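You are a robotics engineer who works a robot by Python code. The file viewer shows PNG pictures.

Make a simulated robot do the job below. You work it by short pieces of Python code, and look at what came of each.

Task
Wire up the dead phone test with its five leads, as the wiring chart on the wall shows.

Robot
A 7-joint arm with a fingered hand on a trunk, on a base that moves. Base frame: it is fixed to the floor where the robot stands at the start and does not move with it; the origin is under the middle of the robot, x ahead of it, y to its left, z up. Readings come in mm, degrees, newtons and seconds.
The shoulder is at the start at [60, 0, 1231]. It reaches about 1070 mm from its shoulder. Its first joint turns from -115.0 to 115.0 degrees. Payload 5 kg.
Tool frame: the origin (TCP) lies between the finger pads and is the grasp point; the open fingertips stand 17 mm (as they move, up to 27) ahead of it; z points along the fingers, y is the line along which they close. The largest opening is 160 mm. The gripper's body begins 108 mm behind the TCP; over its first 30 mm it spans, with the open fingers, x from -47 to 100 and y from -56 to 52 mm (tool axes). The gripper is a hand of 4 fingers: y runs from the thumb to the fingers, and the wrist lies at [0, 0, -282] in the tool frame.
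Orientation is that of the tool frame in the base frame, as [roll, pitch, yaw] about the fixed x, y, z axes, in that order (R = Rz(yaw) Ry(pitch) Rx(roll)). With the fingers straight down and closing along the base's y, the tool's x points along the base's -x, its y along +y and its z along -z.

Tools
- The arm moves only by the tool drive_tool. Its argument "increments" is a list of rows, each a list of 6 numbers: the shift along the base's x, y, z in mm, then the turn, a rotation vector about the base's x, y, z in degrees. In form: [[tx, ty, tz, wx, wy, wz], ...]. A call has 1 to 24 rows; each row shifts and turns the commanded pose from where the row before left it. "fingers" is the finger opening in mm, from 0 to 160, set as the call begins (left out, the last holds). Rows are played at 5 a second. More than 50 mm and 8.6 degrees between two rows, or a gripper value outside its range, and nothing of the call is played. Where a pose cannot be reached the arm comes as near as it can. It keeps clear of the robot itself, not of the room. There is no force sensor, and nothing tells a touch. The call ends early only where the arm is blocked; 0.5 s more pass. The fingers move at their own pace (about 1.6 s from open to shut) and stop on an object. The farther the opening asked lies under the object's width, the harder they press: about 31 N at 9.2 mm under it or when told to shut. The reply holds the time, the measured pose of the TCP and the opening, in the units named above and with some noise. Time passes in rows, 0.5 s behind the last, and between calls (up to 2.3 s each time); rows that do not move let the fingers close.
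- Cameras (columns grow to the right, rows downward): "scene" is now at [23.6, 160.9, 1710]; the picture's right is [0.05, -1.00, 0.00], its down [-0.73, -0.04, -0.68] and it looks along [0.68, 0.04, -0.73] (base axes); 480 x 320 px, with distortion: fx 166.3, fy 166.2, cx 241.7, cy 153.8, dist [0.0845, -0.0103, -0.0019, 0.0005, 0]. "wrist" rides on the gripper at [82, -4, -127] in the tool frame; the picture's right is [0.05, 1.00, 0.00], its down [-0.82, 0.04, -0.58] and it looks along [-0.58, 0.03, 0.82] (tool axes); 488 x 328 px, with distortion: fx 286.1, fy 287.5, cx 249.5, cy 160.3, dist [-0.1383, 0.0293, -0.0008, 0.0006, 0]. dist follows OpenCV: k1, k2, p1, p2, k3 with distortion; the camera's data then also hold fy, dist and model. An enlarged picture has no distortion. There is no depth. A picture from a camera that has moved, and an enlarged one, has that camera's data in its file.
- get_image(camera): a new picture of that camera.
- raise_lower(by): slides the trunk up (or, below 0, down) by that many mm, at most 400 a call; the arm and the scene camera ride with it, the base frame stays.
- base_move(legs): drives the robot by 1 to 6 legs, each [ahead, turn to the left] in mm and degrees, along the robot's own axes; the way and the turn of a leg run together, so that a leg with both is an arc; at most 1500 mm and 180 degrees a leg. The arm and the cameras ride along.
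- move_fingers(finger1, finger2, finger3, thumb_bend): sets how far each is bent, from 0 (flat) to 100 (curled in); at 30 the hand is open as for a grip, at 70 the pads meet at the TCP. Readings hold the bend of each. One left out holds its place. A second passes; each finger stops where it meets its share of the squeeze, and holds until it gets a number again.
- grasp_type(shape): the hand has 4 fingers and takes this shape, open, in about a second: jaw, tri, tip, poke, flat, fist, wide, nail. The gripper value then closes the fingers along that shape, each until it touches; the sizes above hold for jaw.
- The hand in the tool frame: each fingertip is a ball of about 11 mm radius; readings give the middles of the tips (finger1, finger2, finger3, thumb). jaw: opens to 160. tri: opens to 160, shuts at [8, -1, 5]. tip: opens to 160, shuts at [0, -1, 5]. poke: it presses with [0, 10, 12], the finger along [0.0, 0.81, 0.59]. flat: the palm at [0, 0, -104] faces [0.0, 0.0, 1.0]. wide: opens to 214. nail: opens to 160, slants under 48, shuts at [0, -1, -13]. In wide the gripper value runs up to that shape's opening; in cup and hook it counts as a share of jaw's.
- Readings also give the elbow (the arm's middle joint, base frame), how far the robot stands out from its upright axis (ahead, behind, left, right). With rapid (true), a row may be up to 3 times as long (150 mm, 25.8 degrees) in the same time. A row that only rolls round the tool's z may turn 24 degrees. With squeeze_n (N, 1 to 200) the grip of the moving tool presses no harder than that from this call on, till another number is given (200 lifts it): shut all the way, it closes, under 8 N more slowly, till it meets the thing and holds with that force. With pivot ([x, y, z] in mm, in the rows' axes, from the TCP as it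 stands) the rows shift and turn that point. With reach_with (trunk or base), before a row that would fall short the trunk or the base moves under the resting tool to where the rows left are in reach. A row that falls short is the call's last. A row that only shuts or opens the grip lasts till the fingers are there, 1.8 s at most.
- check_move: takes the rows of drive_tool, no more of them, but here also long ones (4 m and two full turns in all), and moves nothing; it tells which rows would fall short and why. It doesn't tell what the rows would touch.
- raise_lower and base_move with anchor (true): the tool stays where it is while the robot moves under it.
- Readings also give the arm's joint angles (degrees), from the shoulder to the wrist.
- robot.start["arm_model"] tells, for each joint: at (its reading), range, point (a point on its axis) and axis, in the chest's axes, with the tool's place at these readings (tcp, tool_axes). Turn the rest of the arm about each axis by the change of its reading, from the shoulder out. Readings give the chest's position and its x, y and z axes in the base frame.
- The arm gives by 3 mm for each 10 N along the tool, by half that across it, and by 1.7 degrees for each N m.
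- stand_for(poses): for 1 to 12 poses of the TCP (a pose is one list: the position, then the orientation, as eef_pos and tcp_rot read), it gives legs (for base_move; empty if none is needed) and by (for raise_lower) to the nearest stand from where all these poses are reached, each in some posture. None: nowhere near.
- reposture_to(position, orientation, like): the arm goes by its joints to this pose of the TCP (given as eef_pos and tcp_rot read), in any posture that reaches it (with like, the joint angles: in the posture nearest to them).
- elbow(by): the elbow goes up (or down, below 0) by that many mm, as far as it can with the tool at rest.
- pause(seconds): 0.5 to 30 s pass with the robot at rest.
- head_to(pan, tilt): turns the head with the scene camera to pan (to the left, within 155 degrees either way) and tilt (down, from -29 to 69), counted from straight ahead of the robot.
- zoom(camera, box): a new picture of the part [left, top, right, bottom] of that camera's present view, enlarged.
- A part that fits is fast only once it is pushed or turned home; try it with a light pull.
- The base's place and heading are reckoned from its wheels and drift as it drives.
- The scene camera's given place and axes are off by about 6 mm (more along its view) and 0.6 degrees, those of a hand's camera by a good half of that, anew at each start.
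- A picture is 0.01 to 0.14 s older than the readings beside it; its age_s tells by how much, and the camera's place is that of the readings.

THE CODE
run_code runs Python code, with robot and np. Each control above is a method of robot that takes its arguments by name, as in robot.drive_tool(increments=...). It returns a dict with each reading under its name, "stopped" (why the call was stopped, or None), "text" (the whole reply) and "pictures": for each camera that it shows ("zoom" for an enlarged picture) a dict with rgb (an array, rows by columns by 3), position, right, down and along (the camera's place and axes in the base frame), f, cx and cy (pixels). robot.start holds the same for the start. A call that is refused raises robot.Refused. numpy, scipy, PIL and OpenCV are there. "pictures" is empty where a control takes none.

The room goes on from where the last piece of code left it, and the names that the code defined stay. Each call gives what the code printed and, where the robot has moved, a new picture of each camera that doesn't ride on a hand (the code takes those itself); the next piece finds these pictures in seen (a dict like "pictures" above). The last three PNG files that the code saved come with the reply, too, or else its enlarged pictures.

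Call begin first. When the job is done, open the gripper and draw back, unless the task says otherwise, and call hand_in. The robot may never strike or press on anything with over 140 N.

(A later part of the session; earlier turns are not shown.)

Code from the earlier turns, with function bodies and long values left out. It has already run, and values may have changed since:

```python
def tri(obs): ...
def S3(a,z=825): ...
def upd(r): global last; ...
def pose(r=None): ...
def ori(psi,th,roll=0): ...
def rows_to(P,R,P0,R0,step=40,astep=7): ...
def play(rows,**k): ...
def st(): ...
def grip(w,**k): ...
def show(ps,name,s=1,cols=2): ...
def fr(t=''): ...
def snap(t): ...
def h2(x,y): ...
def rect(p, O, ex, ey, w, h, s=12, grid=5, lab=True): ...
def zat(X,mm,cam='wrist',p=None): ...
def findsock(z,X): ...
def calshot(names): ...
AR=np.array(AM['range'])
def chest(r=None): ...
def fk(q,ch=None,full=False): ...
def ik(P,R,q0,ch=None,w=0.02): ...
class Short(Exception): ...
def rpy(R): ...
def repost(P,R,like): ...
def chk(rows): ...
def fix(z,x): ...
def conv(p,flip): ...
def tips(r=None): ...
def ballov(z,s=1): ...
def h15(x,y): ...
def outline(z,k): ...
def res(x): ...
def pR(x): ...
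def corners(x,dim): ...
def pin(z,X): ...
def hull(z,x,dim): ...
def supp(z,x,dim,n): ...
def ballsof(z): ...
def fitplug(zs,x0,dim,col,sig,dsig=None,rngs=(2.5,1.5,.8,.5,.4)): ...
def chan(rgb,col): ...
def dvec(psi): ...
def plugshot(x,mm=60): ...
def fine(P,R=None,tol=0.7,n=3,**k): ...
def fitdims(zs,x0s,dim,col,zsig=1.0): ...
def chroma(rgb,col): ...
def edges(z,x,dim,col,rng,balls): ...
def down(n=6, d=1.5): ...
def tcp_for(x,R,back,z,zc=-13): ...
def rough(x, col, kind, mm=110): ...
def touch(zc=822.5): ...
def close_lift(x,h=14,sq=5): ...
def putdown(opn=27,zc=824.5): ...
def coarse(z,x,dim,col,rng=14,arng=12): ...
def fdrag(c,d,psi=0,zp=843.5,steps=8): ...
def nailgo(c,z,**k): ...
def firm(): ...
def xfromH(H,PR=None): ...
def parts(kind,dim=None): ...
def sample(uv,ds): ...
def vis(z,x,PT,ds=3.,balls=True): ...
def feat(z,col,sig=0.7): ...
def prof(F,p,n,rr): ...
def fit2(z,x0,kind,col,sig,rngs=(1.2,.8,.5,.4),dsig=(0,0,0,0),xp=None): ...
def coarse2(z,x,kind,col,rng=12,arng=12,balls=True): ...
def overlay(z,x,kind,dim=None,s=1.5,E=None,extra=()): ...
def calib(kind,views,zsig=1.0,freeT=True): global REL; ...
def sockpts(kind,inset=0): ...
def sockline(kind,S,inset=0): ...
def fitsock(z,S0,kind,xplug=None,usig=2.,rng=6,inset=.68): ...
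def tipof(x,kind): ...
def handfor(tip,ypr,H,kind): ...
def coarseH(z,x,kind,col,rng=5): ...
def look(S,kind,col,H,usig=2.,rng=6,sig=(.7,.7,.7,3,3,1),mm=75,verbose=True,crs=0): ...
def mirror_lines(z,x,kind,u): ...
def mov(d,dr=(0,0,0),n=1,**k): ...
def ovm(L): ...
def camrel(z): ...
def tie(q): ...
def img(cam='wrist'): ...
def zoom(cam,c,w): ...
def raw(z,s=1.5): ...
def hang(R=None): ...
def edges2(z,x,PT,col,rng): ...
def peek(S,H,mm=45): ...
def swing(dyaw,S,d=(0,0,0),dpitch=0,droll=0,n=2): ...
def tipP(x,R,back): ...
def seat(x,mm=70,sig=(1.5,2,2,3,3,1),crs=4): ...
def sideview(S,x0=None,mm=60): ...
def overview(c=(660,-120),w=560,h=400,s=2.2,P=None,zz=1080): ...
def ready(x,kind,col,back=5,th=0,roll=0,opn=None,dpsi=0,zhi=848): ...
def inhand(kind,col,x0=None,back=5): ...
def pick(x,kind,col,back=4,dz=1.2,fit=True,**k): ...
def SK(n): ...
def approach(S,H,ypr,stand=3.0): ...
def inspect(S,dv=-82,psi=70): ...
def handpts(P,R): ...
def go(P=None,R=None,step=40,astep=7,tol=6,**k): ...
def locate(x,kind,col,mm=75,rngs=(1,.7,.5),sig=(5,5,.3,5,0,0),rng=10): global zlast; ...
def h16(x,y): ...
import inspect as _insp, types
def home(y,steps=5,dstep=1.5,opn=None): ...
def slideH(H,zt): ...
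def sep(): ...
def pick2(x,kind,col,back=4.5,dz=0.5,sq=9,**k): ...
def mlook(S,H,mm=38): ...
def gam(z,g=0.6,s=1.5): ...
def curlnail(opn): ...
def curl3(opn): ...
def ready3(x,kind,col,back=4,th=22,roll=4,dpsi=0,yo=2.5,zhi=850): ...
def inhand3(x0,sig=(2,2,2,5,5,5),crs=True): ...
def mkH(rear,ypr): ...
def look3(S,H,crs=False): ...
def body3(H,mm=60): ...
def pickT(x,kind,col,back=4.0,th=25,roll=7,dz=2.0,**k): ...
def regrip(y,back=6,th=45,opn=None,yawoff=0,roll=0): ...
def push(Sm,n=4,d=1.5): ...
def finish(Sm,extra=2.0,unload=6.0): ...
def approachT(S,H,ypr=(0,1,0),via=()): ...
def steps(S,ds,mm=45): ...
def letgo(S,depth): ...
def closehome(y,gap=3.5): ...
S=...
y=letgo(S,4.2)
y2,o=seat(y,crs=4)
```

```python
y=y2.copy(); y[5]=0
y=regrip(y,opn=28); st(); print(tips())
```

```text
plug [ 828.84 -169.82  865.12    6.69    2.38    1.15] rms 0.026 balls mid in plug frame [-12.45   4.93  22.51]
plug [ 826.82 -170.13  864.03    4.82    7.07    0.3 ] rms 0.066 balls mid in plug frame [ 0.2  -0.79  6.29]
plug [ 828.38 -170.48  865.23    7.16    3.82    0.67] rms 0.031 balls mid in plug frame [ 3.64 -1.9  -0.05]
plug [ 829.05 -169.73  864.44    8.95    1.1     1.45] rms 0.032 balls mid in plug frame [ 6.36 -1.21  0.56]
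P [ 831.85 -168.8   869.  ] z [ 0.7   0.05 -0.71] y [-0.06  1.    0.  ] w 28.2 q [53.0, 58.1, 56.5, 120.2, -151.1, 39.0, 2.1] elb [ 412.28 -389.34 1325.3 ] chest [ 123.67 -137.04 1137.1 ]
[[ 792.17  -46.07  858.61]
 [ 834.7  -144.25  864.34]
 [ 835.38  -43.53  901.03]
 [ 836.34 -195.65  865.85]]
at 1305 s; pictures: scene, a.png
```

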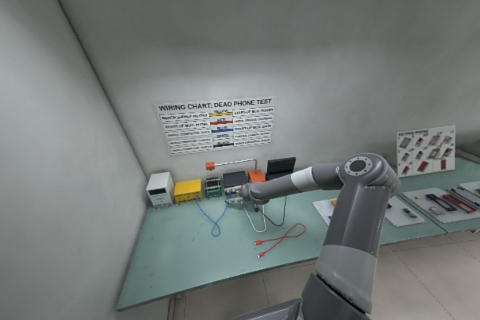

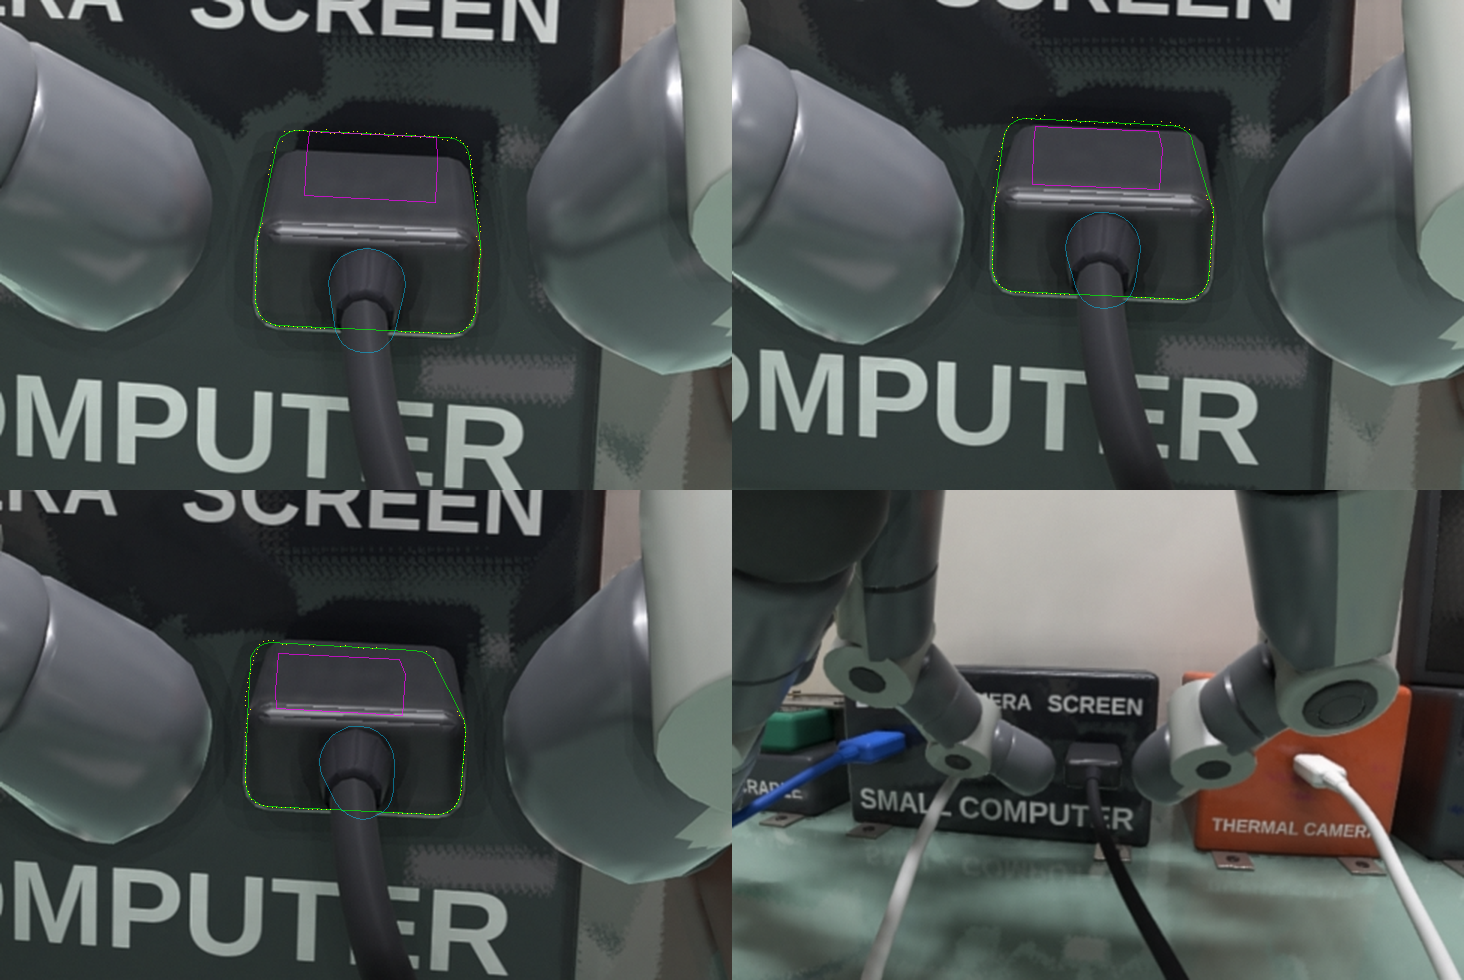

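```python
y=np.array([828.8,-170,864.6,3,1.2,0.5]); Sm=closehome(y,4.8); print(Sm); push(Sm,6)
```

```text
closed tip 16.5 [[29.7, 111.6, -5.0], [0.0, 18.1, 6.2], [-29.2, 111.3, -4.8], [0.0, -19.9, 2.6]] [12.0, 67.0, 13.0, 66.0]
closed tip 16.5 [[30.2, 99.8, 3.3], [0.0, 18.1, 6.2], [-30.1, 98.5, 3.7], [0.0, -19.9, 2.6]] [23.0, 67.0, 24.0, 66.0]
[ 832.26 -168.52  869.1 ] [ 3.3 44.8  0.4]
flat fingers 135.5 [[30.3, 125.3, -15.7], [0.0, 18.1, 6.2], [-29.8, 126.2, -16.1], [0.0, -19.9, 2.6]] [0.0, 67.0, 0.0, 66.0]
[ 832.19 -168.71  868.9 ] [ 3.5 44.7  0.3]
[ 832.29 -166.52  868.7 ] [ 0.6 43.8  0.3]
[ 863.25 -168.19  865.32]
TCP [ 831.27 -166.4   869.3 ] [ 0.6 43.7  0.3]
TCP [ 831.46 -166.14  869.1 ] [ 0.5 43.6  0.3]
TCP [ 831.91 -166.08  869.  ] [ 0.5 43.6  0.3]
TCP [ 831.91 -167.35  869.5 ] [ 0.5 43.4  0.3]
TCP [ 835.89 -166.77  870.8 ] [ 0.5 43.6  0.3]
TCP [ 836.87 -167.31  870.  ] [ 0.5 43.6  0.3]
at 1312 s; pictures: scene, a.png
```

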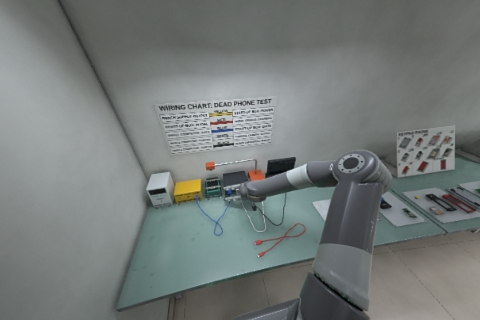

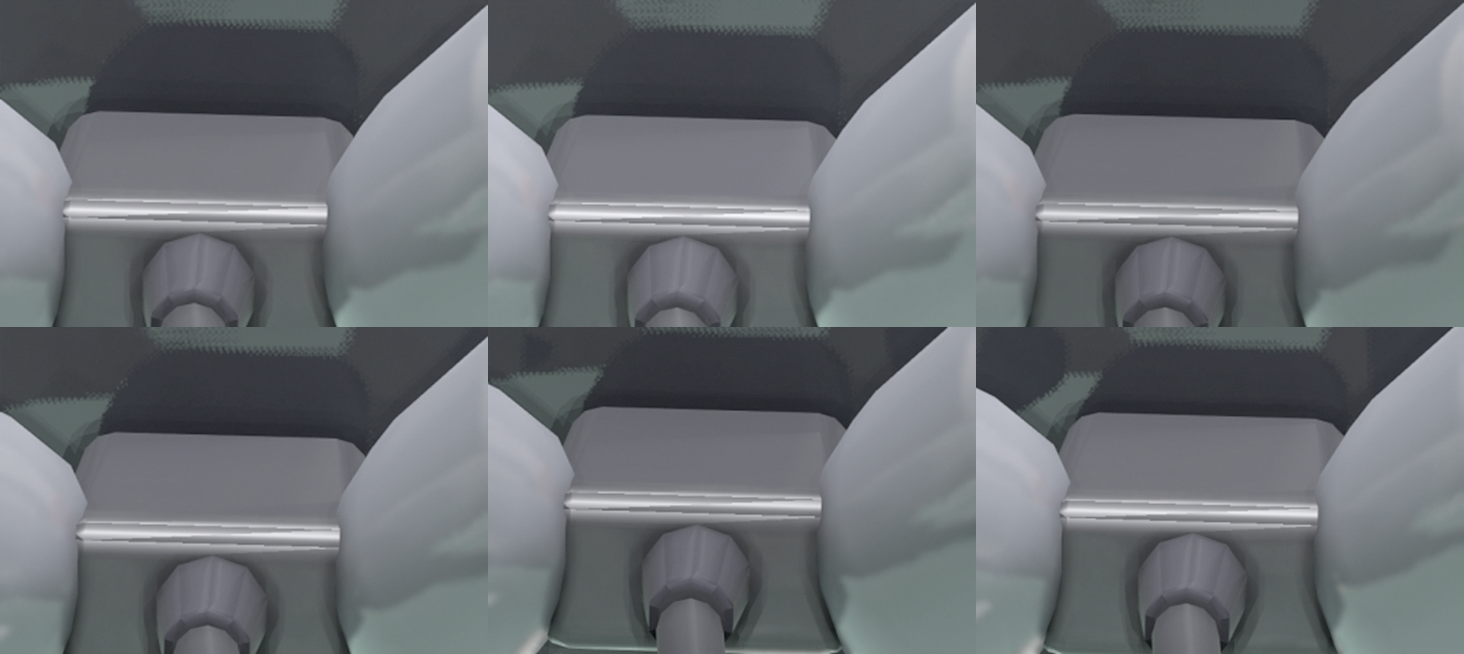

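```python
finish(Sm,1.5,6.0)
upd(robot.grasp_type(shape='nail')); grip(30)
S=np.array([864.5,-168,865.5])
o=inspect(S,-82,55); show(o+[raw(img())],'b.png'); st()
```

```text
1.5 TCP [ 837.16 -167.09  869.9 ] [ 0.4 43.5  0.3]
-6.0 TCP [ 836.59 -167.22  870.  ] [ 0.6 43.9  0.3]
-1.5 TCP [ 836.37 -167.25  869.9 ] [ 0.6 43.9  0.2]
5.5 TCP [ 836.87 -167.31  869.7 ] [ 0.5 43.6  0.3]
-4.0 TCP [ 836.49 -167.19  869.8 ] [ 0.5 43.8  0.2]
plug [ 834.6  -169.97  869.26   -0.74    1.32   -2.31] front [ 864.29 -170.35  869.94] 0.04030211519617492
P [ 769.76 -249.95  894.8 ] z [ 0.11  0.14 -0.98] y [-0.82  0.58 -0.01] w 80.5 q [57.2, 57.7, 62.6, 96.5, -68.4, 64.2, -142.1] elb [ 394.36 -401.4  1326.3 ] chest [ 123.44 -138.34 1136.7 ]
at 1328 s; pictures: scene, a.png, b.png
```

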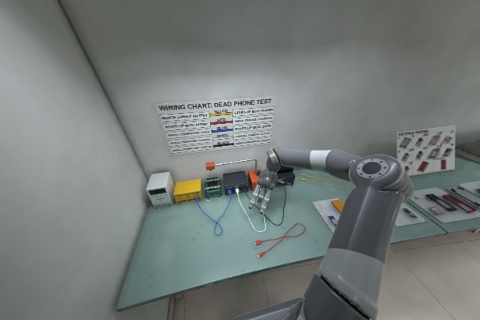

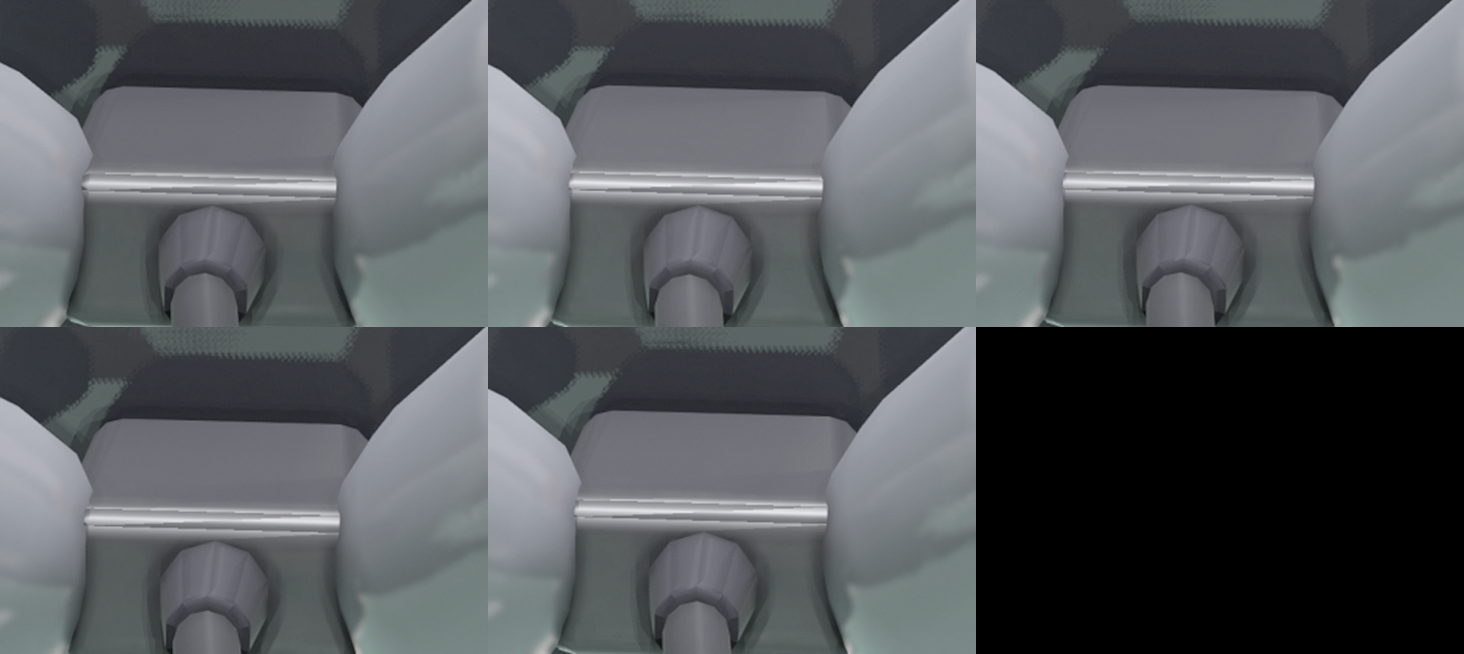

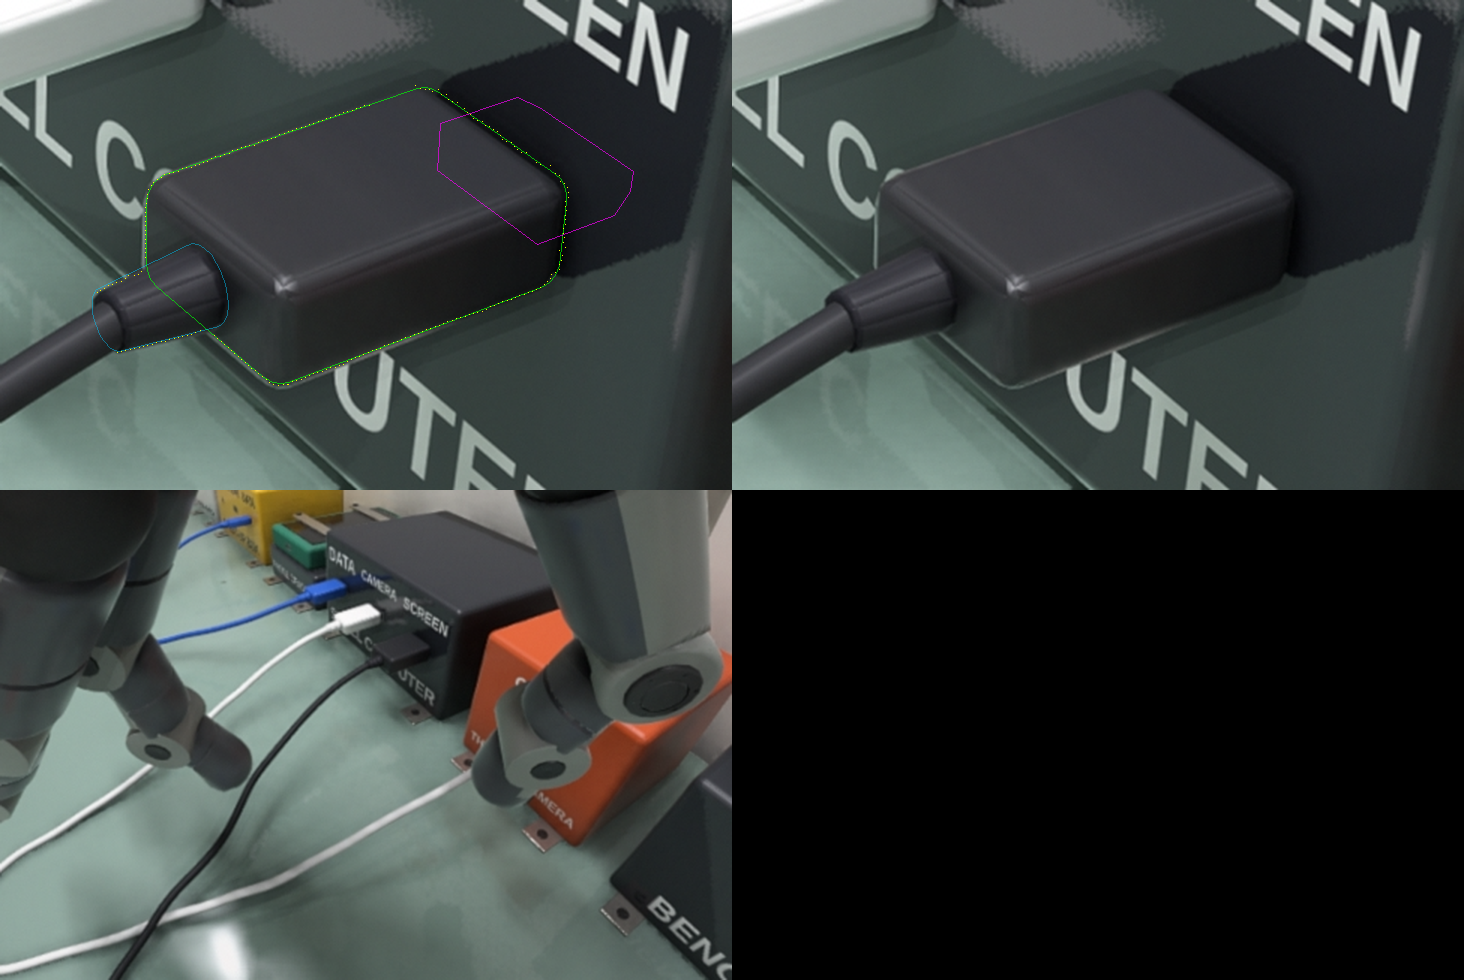

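```python
go([740,-250,960],ori(30,5))
p,r=overview(c=(620,-220),w=640,h=420,s=2.0,P=[560,-240,1060]); st()
show([r],'a.png'); show([raw(p)],'b.png')
```

```text
P [ 560.5  -239.99 1058.8 ] z [-0.    0.01 -1.  ] y [0.   1.   0.01] w 160.1 q [99.7, 18.7, 94.4, 123.1, -40.9, 70.8, -103.3] elb [ 203.31 -264.5  1506.4 ] chest [ 123.54 -138.37 1138.2 ]
at 1332 s; pictures: scene, a.png, b.png
```

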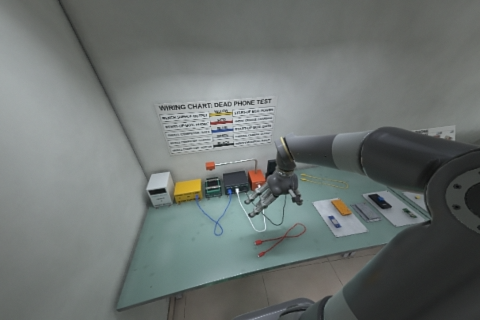

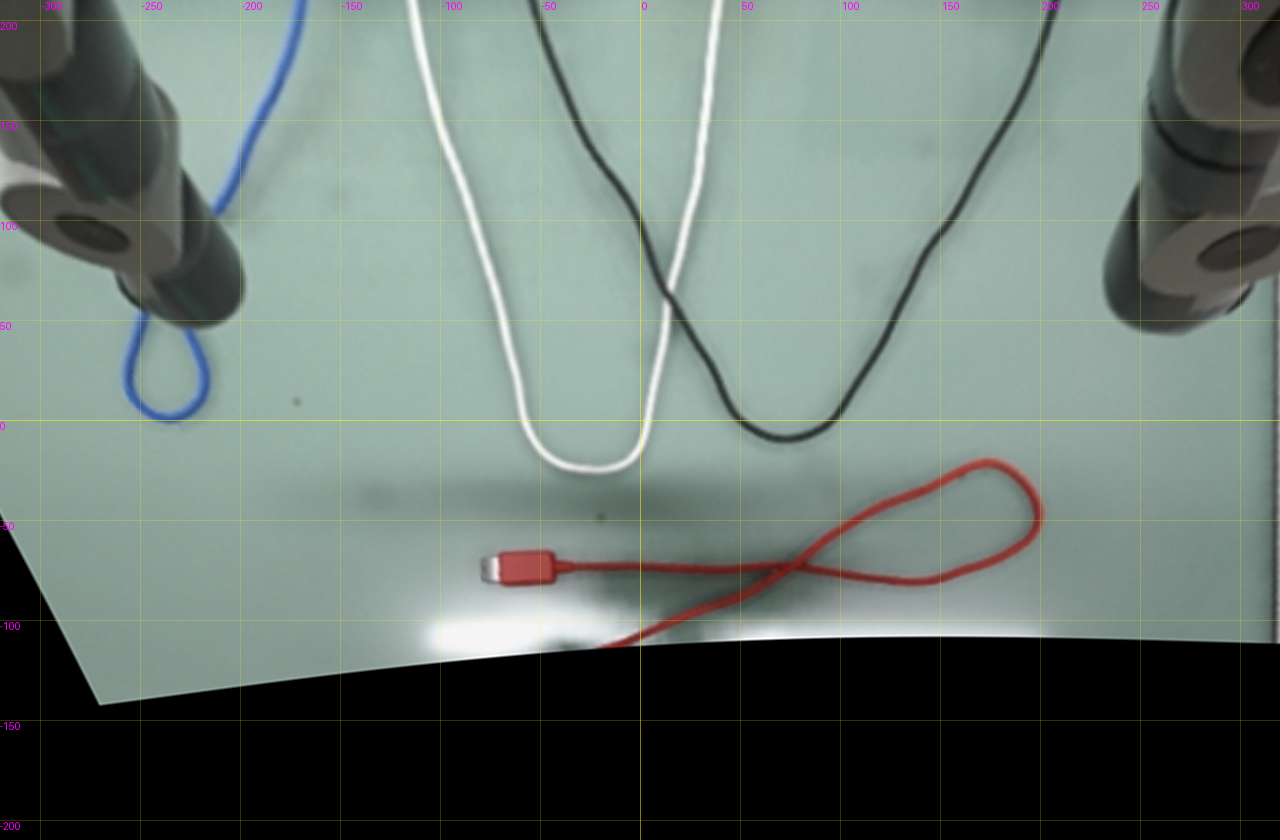

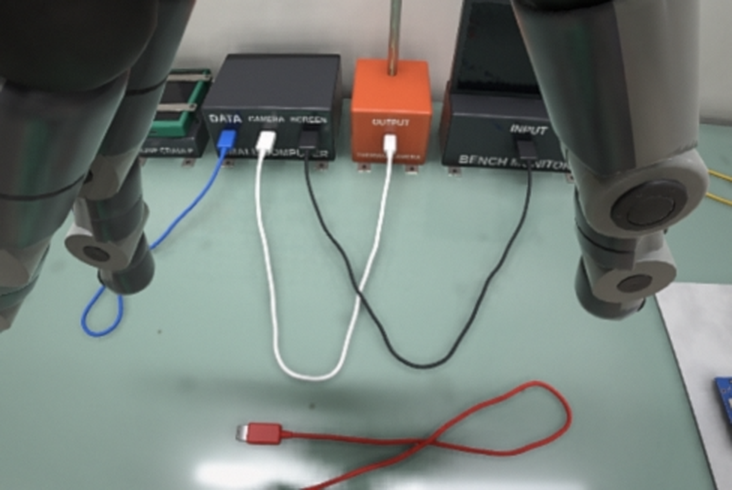

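```python
print(AR)
go([500,-190,930],ori(0,0)); st(); p=img()
show([rect(p,[540,-200,826],[0,-1,0],[1,0,0],240,180,5,10)],'a.png')
```

```text
[[-112.  112.]
 [ -18.  155.]
 [-147.  147.]
 [   2.  147.]
 [-164.  164.]
 [-164.  164.]
 [-172.  172.]]
P [ 499.72 -189.53  931.1 ] z [-0. -0. -1.] y [-0.  1. -0.] w 160.1 q [81.5, 19.0, 77.6, 141.8, -42.7, 44.7, -81.0] elb [ 240.05 -264.92 1500.4 ] chest [ 122.53 -137.29 1137.9 ]
at 1333 s; pictures: scene, a.png
```

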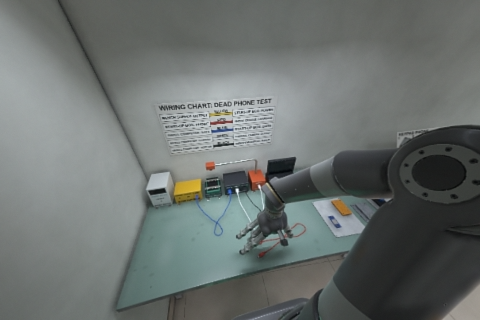

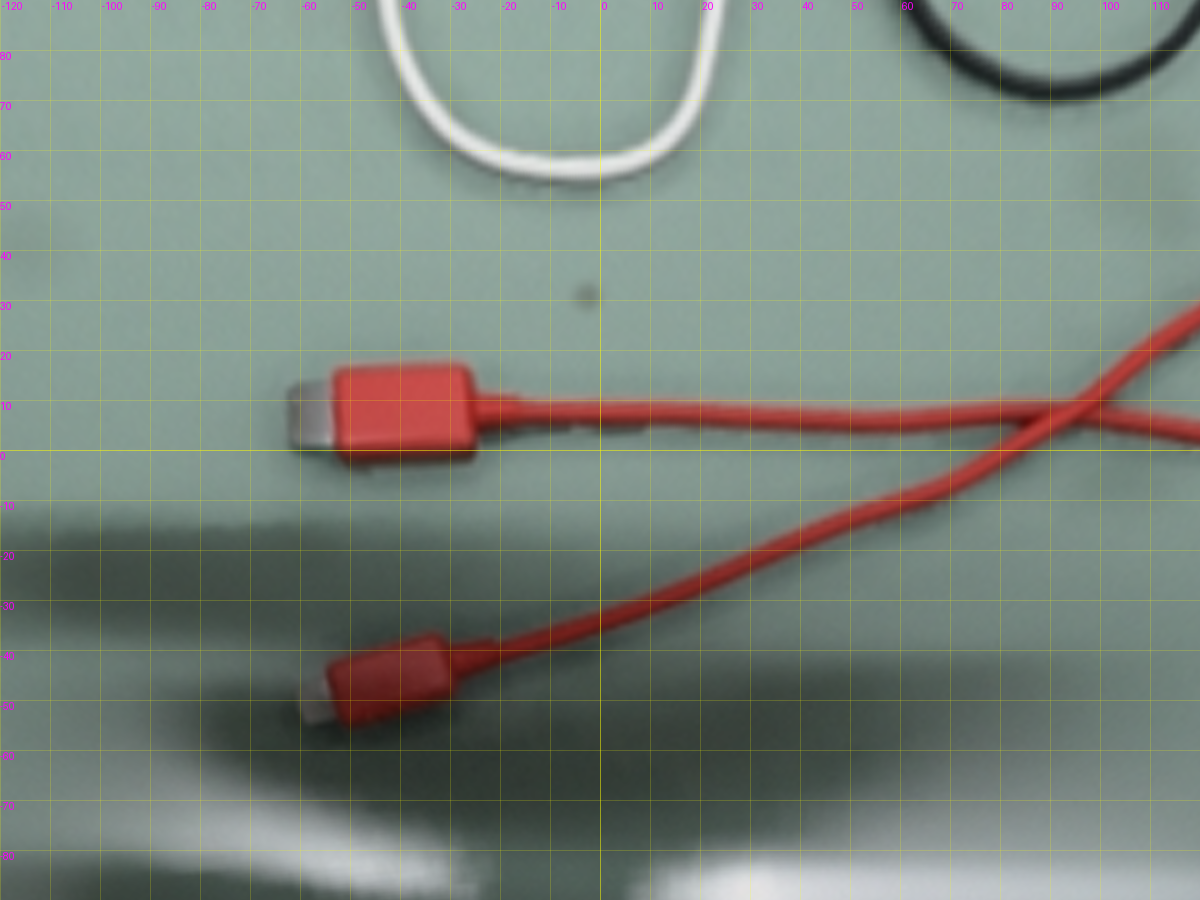

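```python
upd(robot.raise_lower(by=150,anchor=True)); upd(robot.base_move(legs=[[-40,0]],anchor=True)); st()
P0,R0=pose()
for psi in (40,60,80,105):
    R=ori(psi,27,8); P=np.array([485,-170,825.])
    rows=rows_to(P+[0,0,50],R,P0,R0,60,12)+rows_to(P,R,P+[0,0,50],R,60,12)
    print(psi,chk(rows))
```

```text
P [ 499.41 -190.79  930.4 ] z [-0. -0. -1.] y [-0.  1. -0.] w 160.1 q [43.6, 40.2, 37.5, 135.4, -73.7, 29.6, -46.9] elb [ 356.33 -310.76 1562.6 ] chest [  80.98 -138.65 1285.  ]
40 None
60 None
80 None
105 row 9, 10 (row 9: joint 7 at its end (1 is at the shoulder); short by 5.0 mm and 8.0 degrees; another posture of the arm reaches the last pose; with reach_with the robot looks for a place from which the rows are in reach)
at 1337 s; pictures: scene
```

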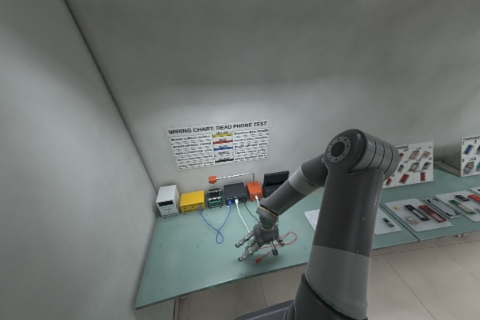

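```python
kind,col='C','red'
upd(robot.grasp_type(shape='nail')); grip(20,squeeze_n=200)
R=ori(78,0,1.5)
go([506,-202,880],R); go([506,-202,845],R); st(); fr()
p=img(); show([raw(p),rect(p,[510,-190,824],[0,-1,0],[1,0,0],140,100,5,10)],'a.png')
```

```text
P [ 505.01 -203.72  847.1 ] z [-0.02  0.   -1.  ] y [-0.98  0.21  0.02] w 20.9 q [41.7, 54.6, 32.0, 129.0, -92.5, 30.0, -112.1] elb [ 407.04 -346.18 1481.3 ] chest [  81.99 -139.09 1283.3 ]
 nail 20.9 [[29.5, 125.1, -15.4], [-0.4, 20.9, -13.0], [-29.6, 122.0, -11.8], [0.1, -22.7, -14.5]] [1.0, 70.0, 3.0, 55.0]
at 1345 s; pictures: scene, a.png
```

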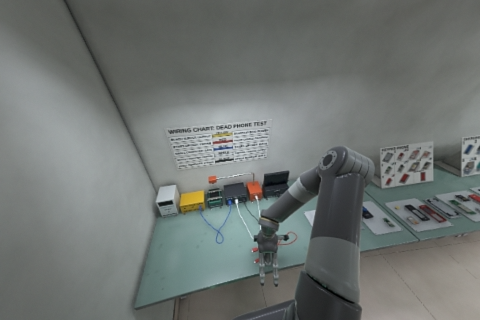

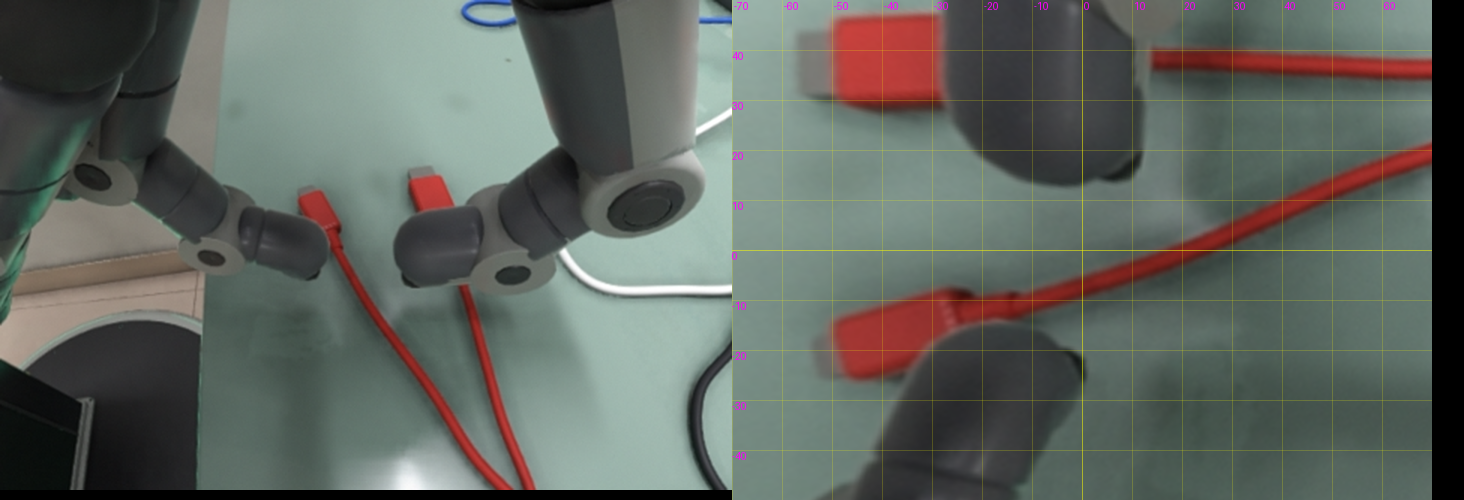

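```python
go([505,-196,832],ori(78,0,0.5)); touch(823.0)
ims=[raw(img(),1)]
for i in range(3):
    mov([-13,0,0],n=3); ims.append(raw(img(),1)); print(pose()[0])
mov([5,0,0]); mov([0,0,25],n=3); ims.append(raw(img(),1)); p=img()
show(ims,'a.png',cols=3); show([rect(p,[500,-180,824],[0,-1,0],[1,0,0],160,130,5,10)],'b.png')
```

```text
touch z 821.5 roll 0.8
[ 494.29 -195.73  822.3 ]
[ 481.01 -195.42  822.  ]
[ 468.04 -194.8   822.4 ]
at 1352 s; pictures: scene, a.png, b.png
```

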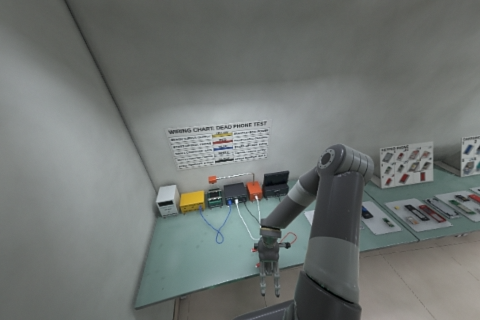

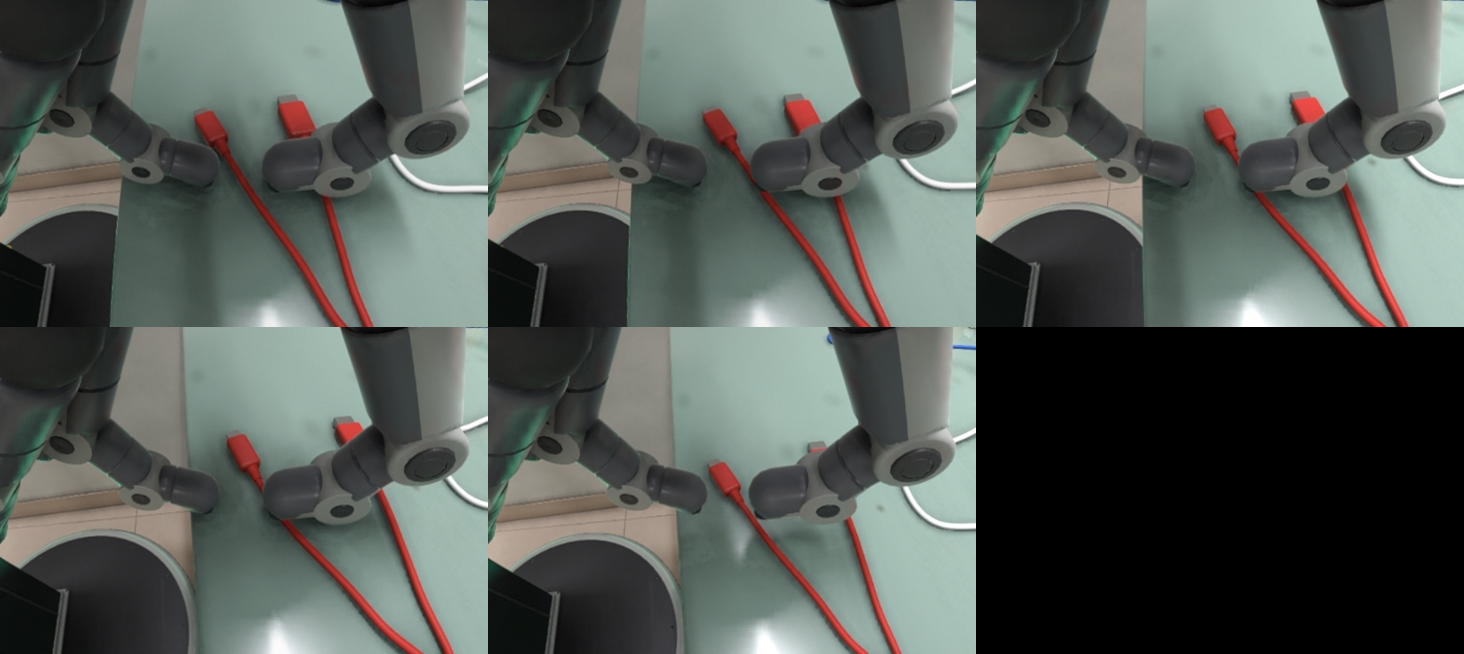

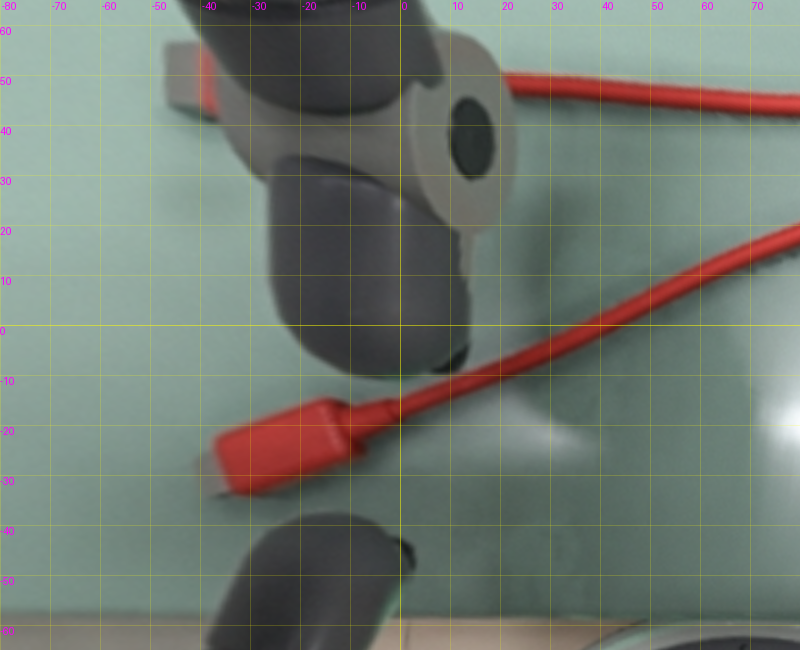

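```python
go([475,-190,890],ori(78,0,0.5)); st()
x,rms,o=locate([479.5,-170,0,109,0,0],kind,col); print(x,rms); show([o],'a.png'); xC=x.copy()
R=ori(x[3],26,8); P=tcp_for(x,R,3.5,824)
rng=np.random.default_rng(0); sols=[]
for i in range(40):
    q0=rng.uniform(AR[:,0]+5,AR[:,1]-5); q,e=ik(P,R,q0,w=0.002)
    if e<1: sols.append(q)
for q in sorted(sols,key=lambda q:(q[5]>0,q[2])): print(q.round(0))
```

```text
P [ 473.29 -191.38  889.8 ] z [-0.  0. -1.] y [-0.98  0.21  0.  ] w 20.0 q [43.4, 46.4, 34.7, 137.6, -93.1, 28.3, -107.5] elb [ 377.78 -328.65 1528.6 ] chest [  82.15 -138.3  1285.4 ]
[ 479.08 -171.71  824.94  109.49    0.      0.  ] 0.03321428628518266
[ -38.   91.  -59.  117.  -53. -106.  -64.]
[ -36.   88.  -58.  117.  -57. -103.  -66.]
[   2.   59.  -17.  117. -114.  -48.  -70.]
[   2.   59.  -16.  117. -115.  -48.  -70.]
[   9.   58.   -9.  117. -125.  -42.  -65.]
[   9.   58.   -9.  117. -125.  -42.  -64.]
[  29.   58.   11.  117. -161.  -33.  -40.]
[  29.   58.   11.  117. -161.  -33.  -40.]
[ 47.  64.  30. 117. 161. -36.  -6.]
[ 57.  71.  41. 117. 143. -45.  12.]
[ 73.  91.  59. 117. 125. -72.  35.]
[ 78.  99.  65. 117. 122. -84.  42.]
[ 78. 100.  65. 117. 122. -85.  42.]
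[ 81. 107.  69. 117. 121. -94.  46.]
[ 81. 107.  69. 117. 121. -94.  46.]
[  86.  120.   76.  117.  121. -112.   55.]
[-49. 116. -74. 117.  49. 151.  26.]
[-42.  98. -64. 117.  58. 118.  44.]
[-40.  96. -63. 117.  59. 114.  45.]
[-37.  90. -59. 117.  59. 105.  49.]
[-15.  67. -35. 117.  53.  66.  69.]
[ 11.  58.  -7. 117.  31.  41.  96.]
[ 12.  57.  -6. 117.  29.  40.  97.]
[ 32.  59.  15. 117.  -4.  33. 128.]
[ 34.  59.  17. 117.  -9.  33. 132.]
[ 39.  61.  23. 117. -21.  34. 143.]
[ 42.  62.  25. 117. -27.  34. 147.]
[ 43.  63.  27. 117. -30.  35. 149.]
[ 47.  64.  30. 117. -38.  37. 155.]
[ 58.  72.  42. 117. -62.  46. 169.]
[  82.  109.   70.  117. -118.   97.  169.]
at 1352 s; pictures: scene, a.png
```

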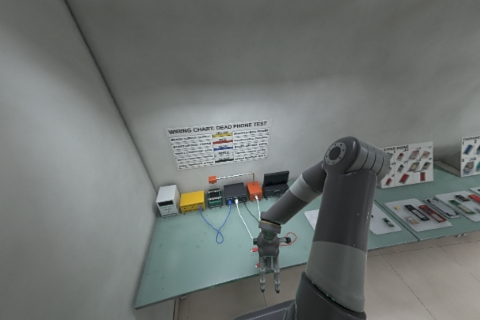

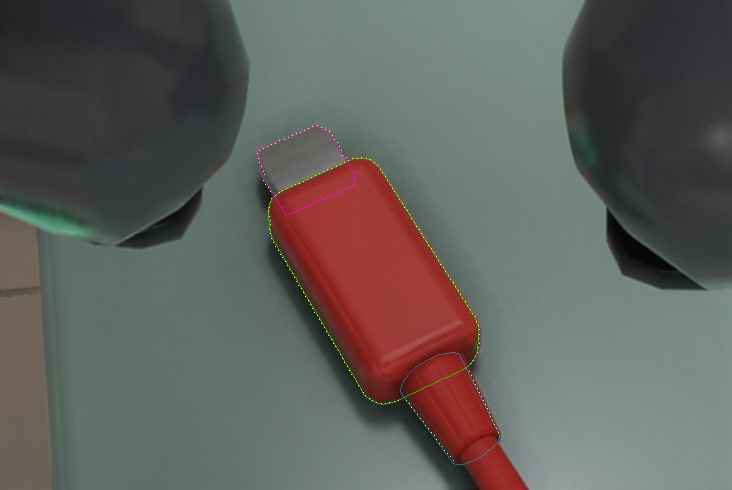

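```python
go([520,-200,980],ori(78,0,0))
R=ori(105,24,7)
q,e=ik([520,-190,960],R,[57,71,41,117,143,-45,12]); print(q,e)
repost([520,-190,960],R,q); st()
P0,R0=pose(); R1=ori(xC[3],26,8); P1=tcp_for(xC,R1,3.5,824)
way=[(P1+[0,0,50],R1),(P1,R1),(P1+[0,0,60],R1),(np.array([600,-40,885.]),ori(55,26,4)),(np.array([720,15,880.]),ori(15,26,2)),(np.array([848,25,867.]),ori(4,28,2))]
rows=[]
for P,R in way: rows+=rows_to(P,R,P0,R0,80,20); P0,R0=P,R
print(len(rows),chk(rows))
```

```text
[ 64.51  56.79  54.18 118.09 159.4  -58.02  13.62] 0.004100877742608716
P [ 520.44 -190.3   961.3 ] z [-0.21  0.36 -0.91] y [-0.96 -0.26  0.12] w 20.0 q [65.3, 57.6, 55.0, 118.2, 158.3, -58.4, 14.5] elb [ 312.13 -435.38 1471.4 ] chest [  83.03 -137.86 1285.5 ]
12 None
at 1361 s; pictures: scene
```

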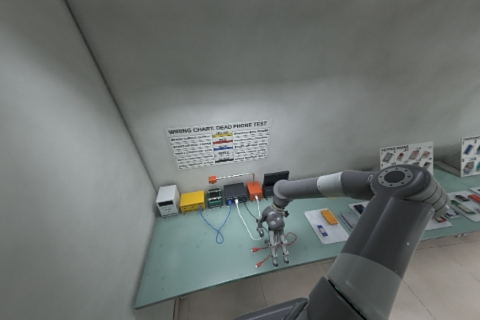

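```python
H=pickT(xC,kind,col,back=4.0,th=27,roll=6,dz=2.0); st()
```

```text
loc [ 480.15 -171.92  825.04  109.52    0.      0.  ] 0.023506471704617806
loc [ 479.59 -172.49  824.65  109.53    0.      0.  ] 0.02299781387847969 off [ 0.01 -0.25]
touch z 823.8 roll 6.07
shut nail 6.2 [[30.3, 100.8, 1.8], [-0.1, 12.6, -11.5], [-30.5, 104.6, 0.0], [-0.2, -16.9, -13.9]] [22.0, 74.0, 19.0, 58.0]
lift nail 5.3 [[29.3, 106.9, -1.8], [-0.1, 12.6, -11.5], [-30.4, 106.7, -1.8], [-0.2, -16.9, -13.9]] [17.0, 74.0, 17.0, 59.0]
in hand rear [ 7.2  -2.22 -3.67] tip [-21.99  -3.18   9.35] ypr [ -1.88 -24.02  -6.35] world [ 478.2  -173.12  836.08  107.44    2.63    0.76] rms 0.016 sep 29.5 dz -2.4
full nail 4.2 [[29.8, 106.5, -1.0], [-0.1, 12.6, -11.5], [-29.9, 106.1, -1.5], [-0.2, -16.9, -13.9]] [17.0, 74.0, 17.0, 59.0]
full nail 4.1 [[30.1, 95.2, 5.1], [0.3, 11.9, -11.2], [-30.7, 94.6, 4.5], [-0.2, -16.9, -13.9]] [26.0, 74.0, 27.0, 59.0]
flat fingers 130.9 [[29.6, 125.7, -16.1], [0.3, 11.9, -11.2], [-30.0, 126.3, -15.4], [-0.2, -16.9, -13.9]] [1.0, 74.0, 1.0, 59.0]
t 1372.9 rear [ 7.44 -2.07 -3.82] tip [-21.78  -2.85   9.13] ypr [ -1.54 -23.91  -6.  ] world [107.66   2.88   0.77] rms 0.025 [11.9, -11.2] [-16.9, -13.9]
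P [ 473.43 -164.34  847.9 ] z [-0.24  0.4  -0.89] y [-0.94 -0.33  0.11] w 130.9 q [63.1, 71.4, 47.0, 119.5, 140.2, -48.9, 14.9] elb [ 336.46 -457.28 1380.8 ] chest [  83.19 -138.01 1285.1 ]
at 1373 s; pictures: scene, a.png
```

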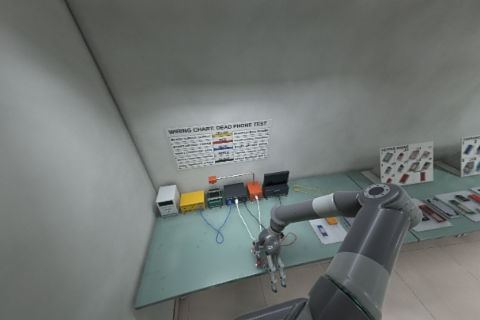

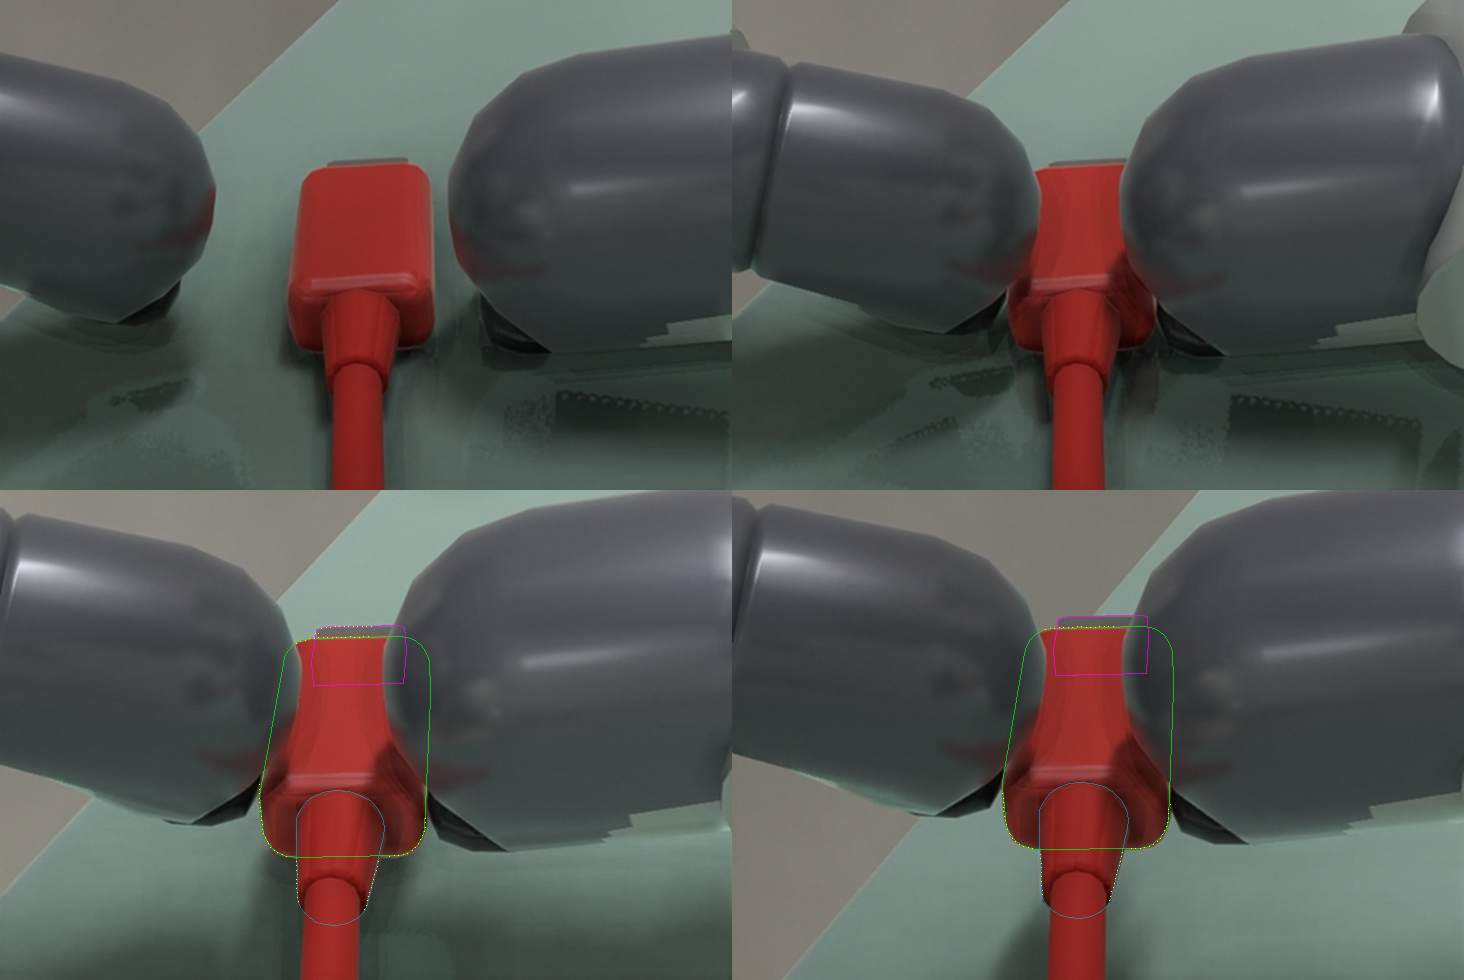

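```python
os_=[]
for t,yp in (([490,-120,875],(100,2,0)),([570,-60,878],(70,2,0)),([660,-15,878],(40,2,0))):
    P,R=handfor(t,yp,H,kind); go(P,R,step=8,astep=3); H,o=body3(H); os_.append(o)
show(os_+[raw(img())],'a.png'); st()
```

```text
t 1374.5 rear [ 7.42 -2.06 -3.76] tip [-21.79  -2.87   9.2 ] ypr [ -1.59 -23.92  -5.71] world [99.7   2.15  0.2 ] rms 0.022 [11.9, -11.2] [-16.9, -13.9]
t 1377.5 rear [ 7.39 -2.05 -3.64] tip [-21.85  -2.85   9.29] ypr [ -1.56 -23.85  -5.62] world [70.16  2.01 -0.08] rms 0.022 [11.9, -11.2] [-16.9, -13.9]
t 1381.1 rear [ 7.46 -2.03 -3.51] tip [-21.85  -2.73   9.24] ypr [ -1.37 -23.51  -5.8 ] world [40.06  2.07  0.02] rms 0.031 [11.9, -11.2] [-16.9, -13.9]
P [640.88 -28.77 876.9 ] z [ 0.27  0.35 -0.9 ] y [-0.66  0.75  0.09] w 130.9 q [21.5, 52.7, 24.5, 121.6, 144.7, 7.1, 73.2] elb [ 454.22 -244.58 1494.5 ] chest [  82.91 -139.82 1286.1 ]
at 1381 s; pictures: scene, a.png
```

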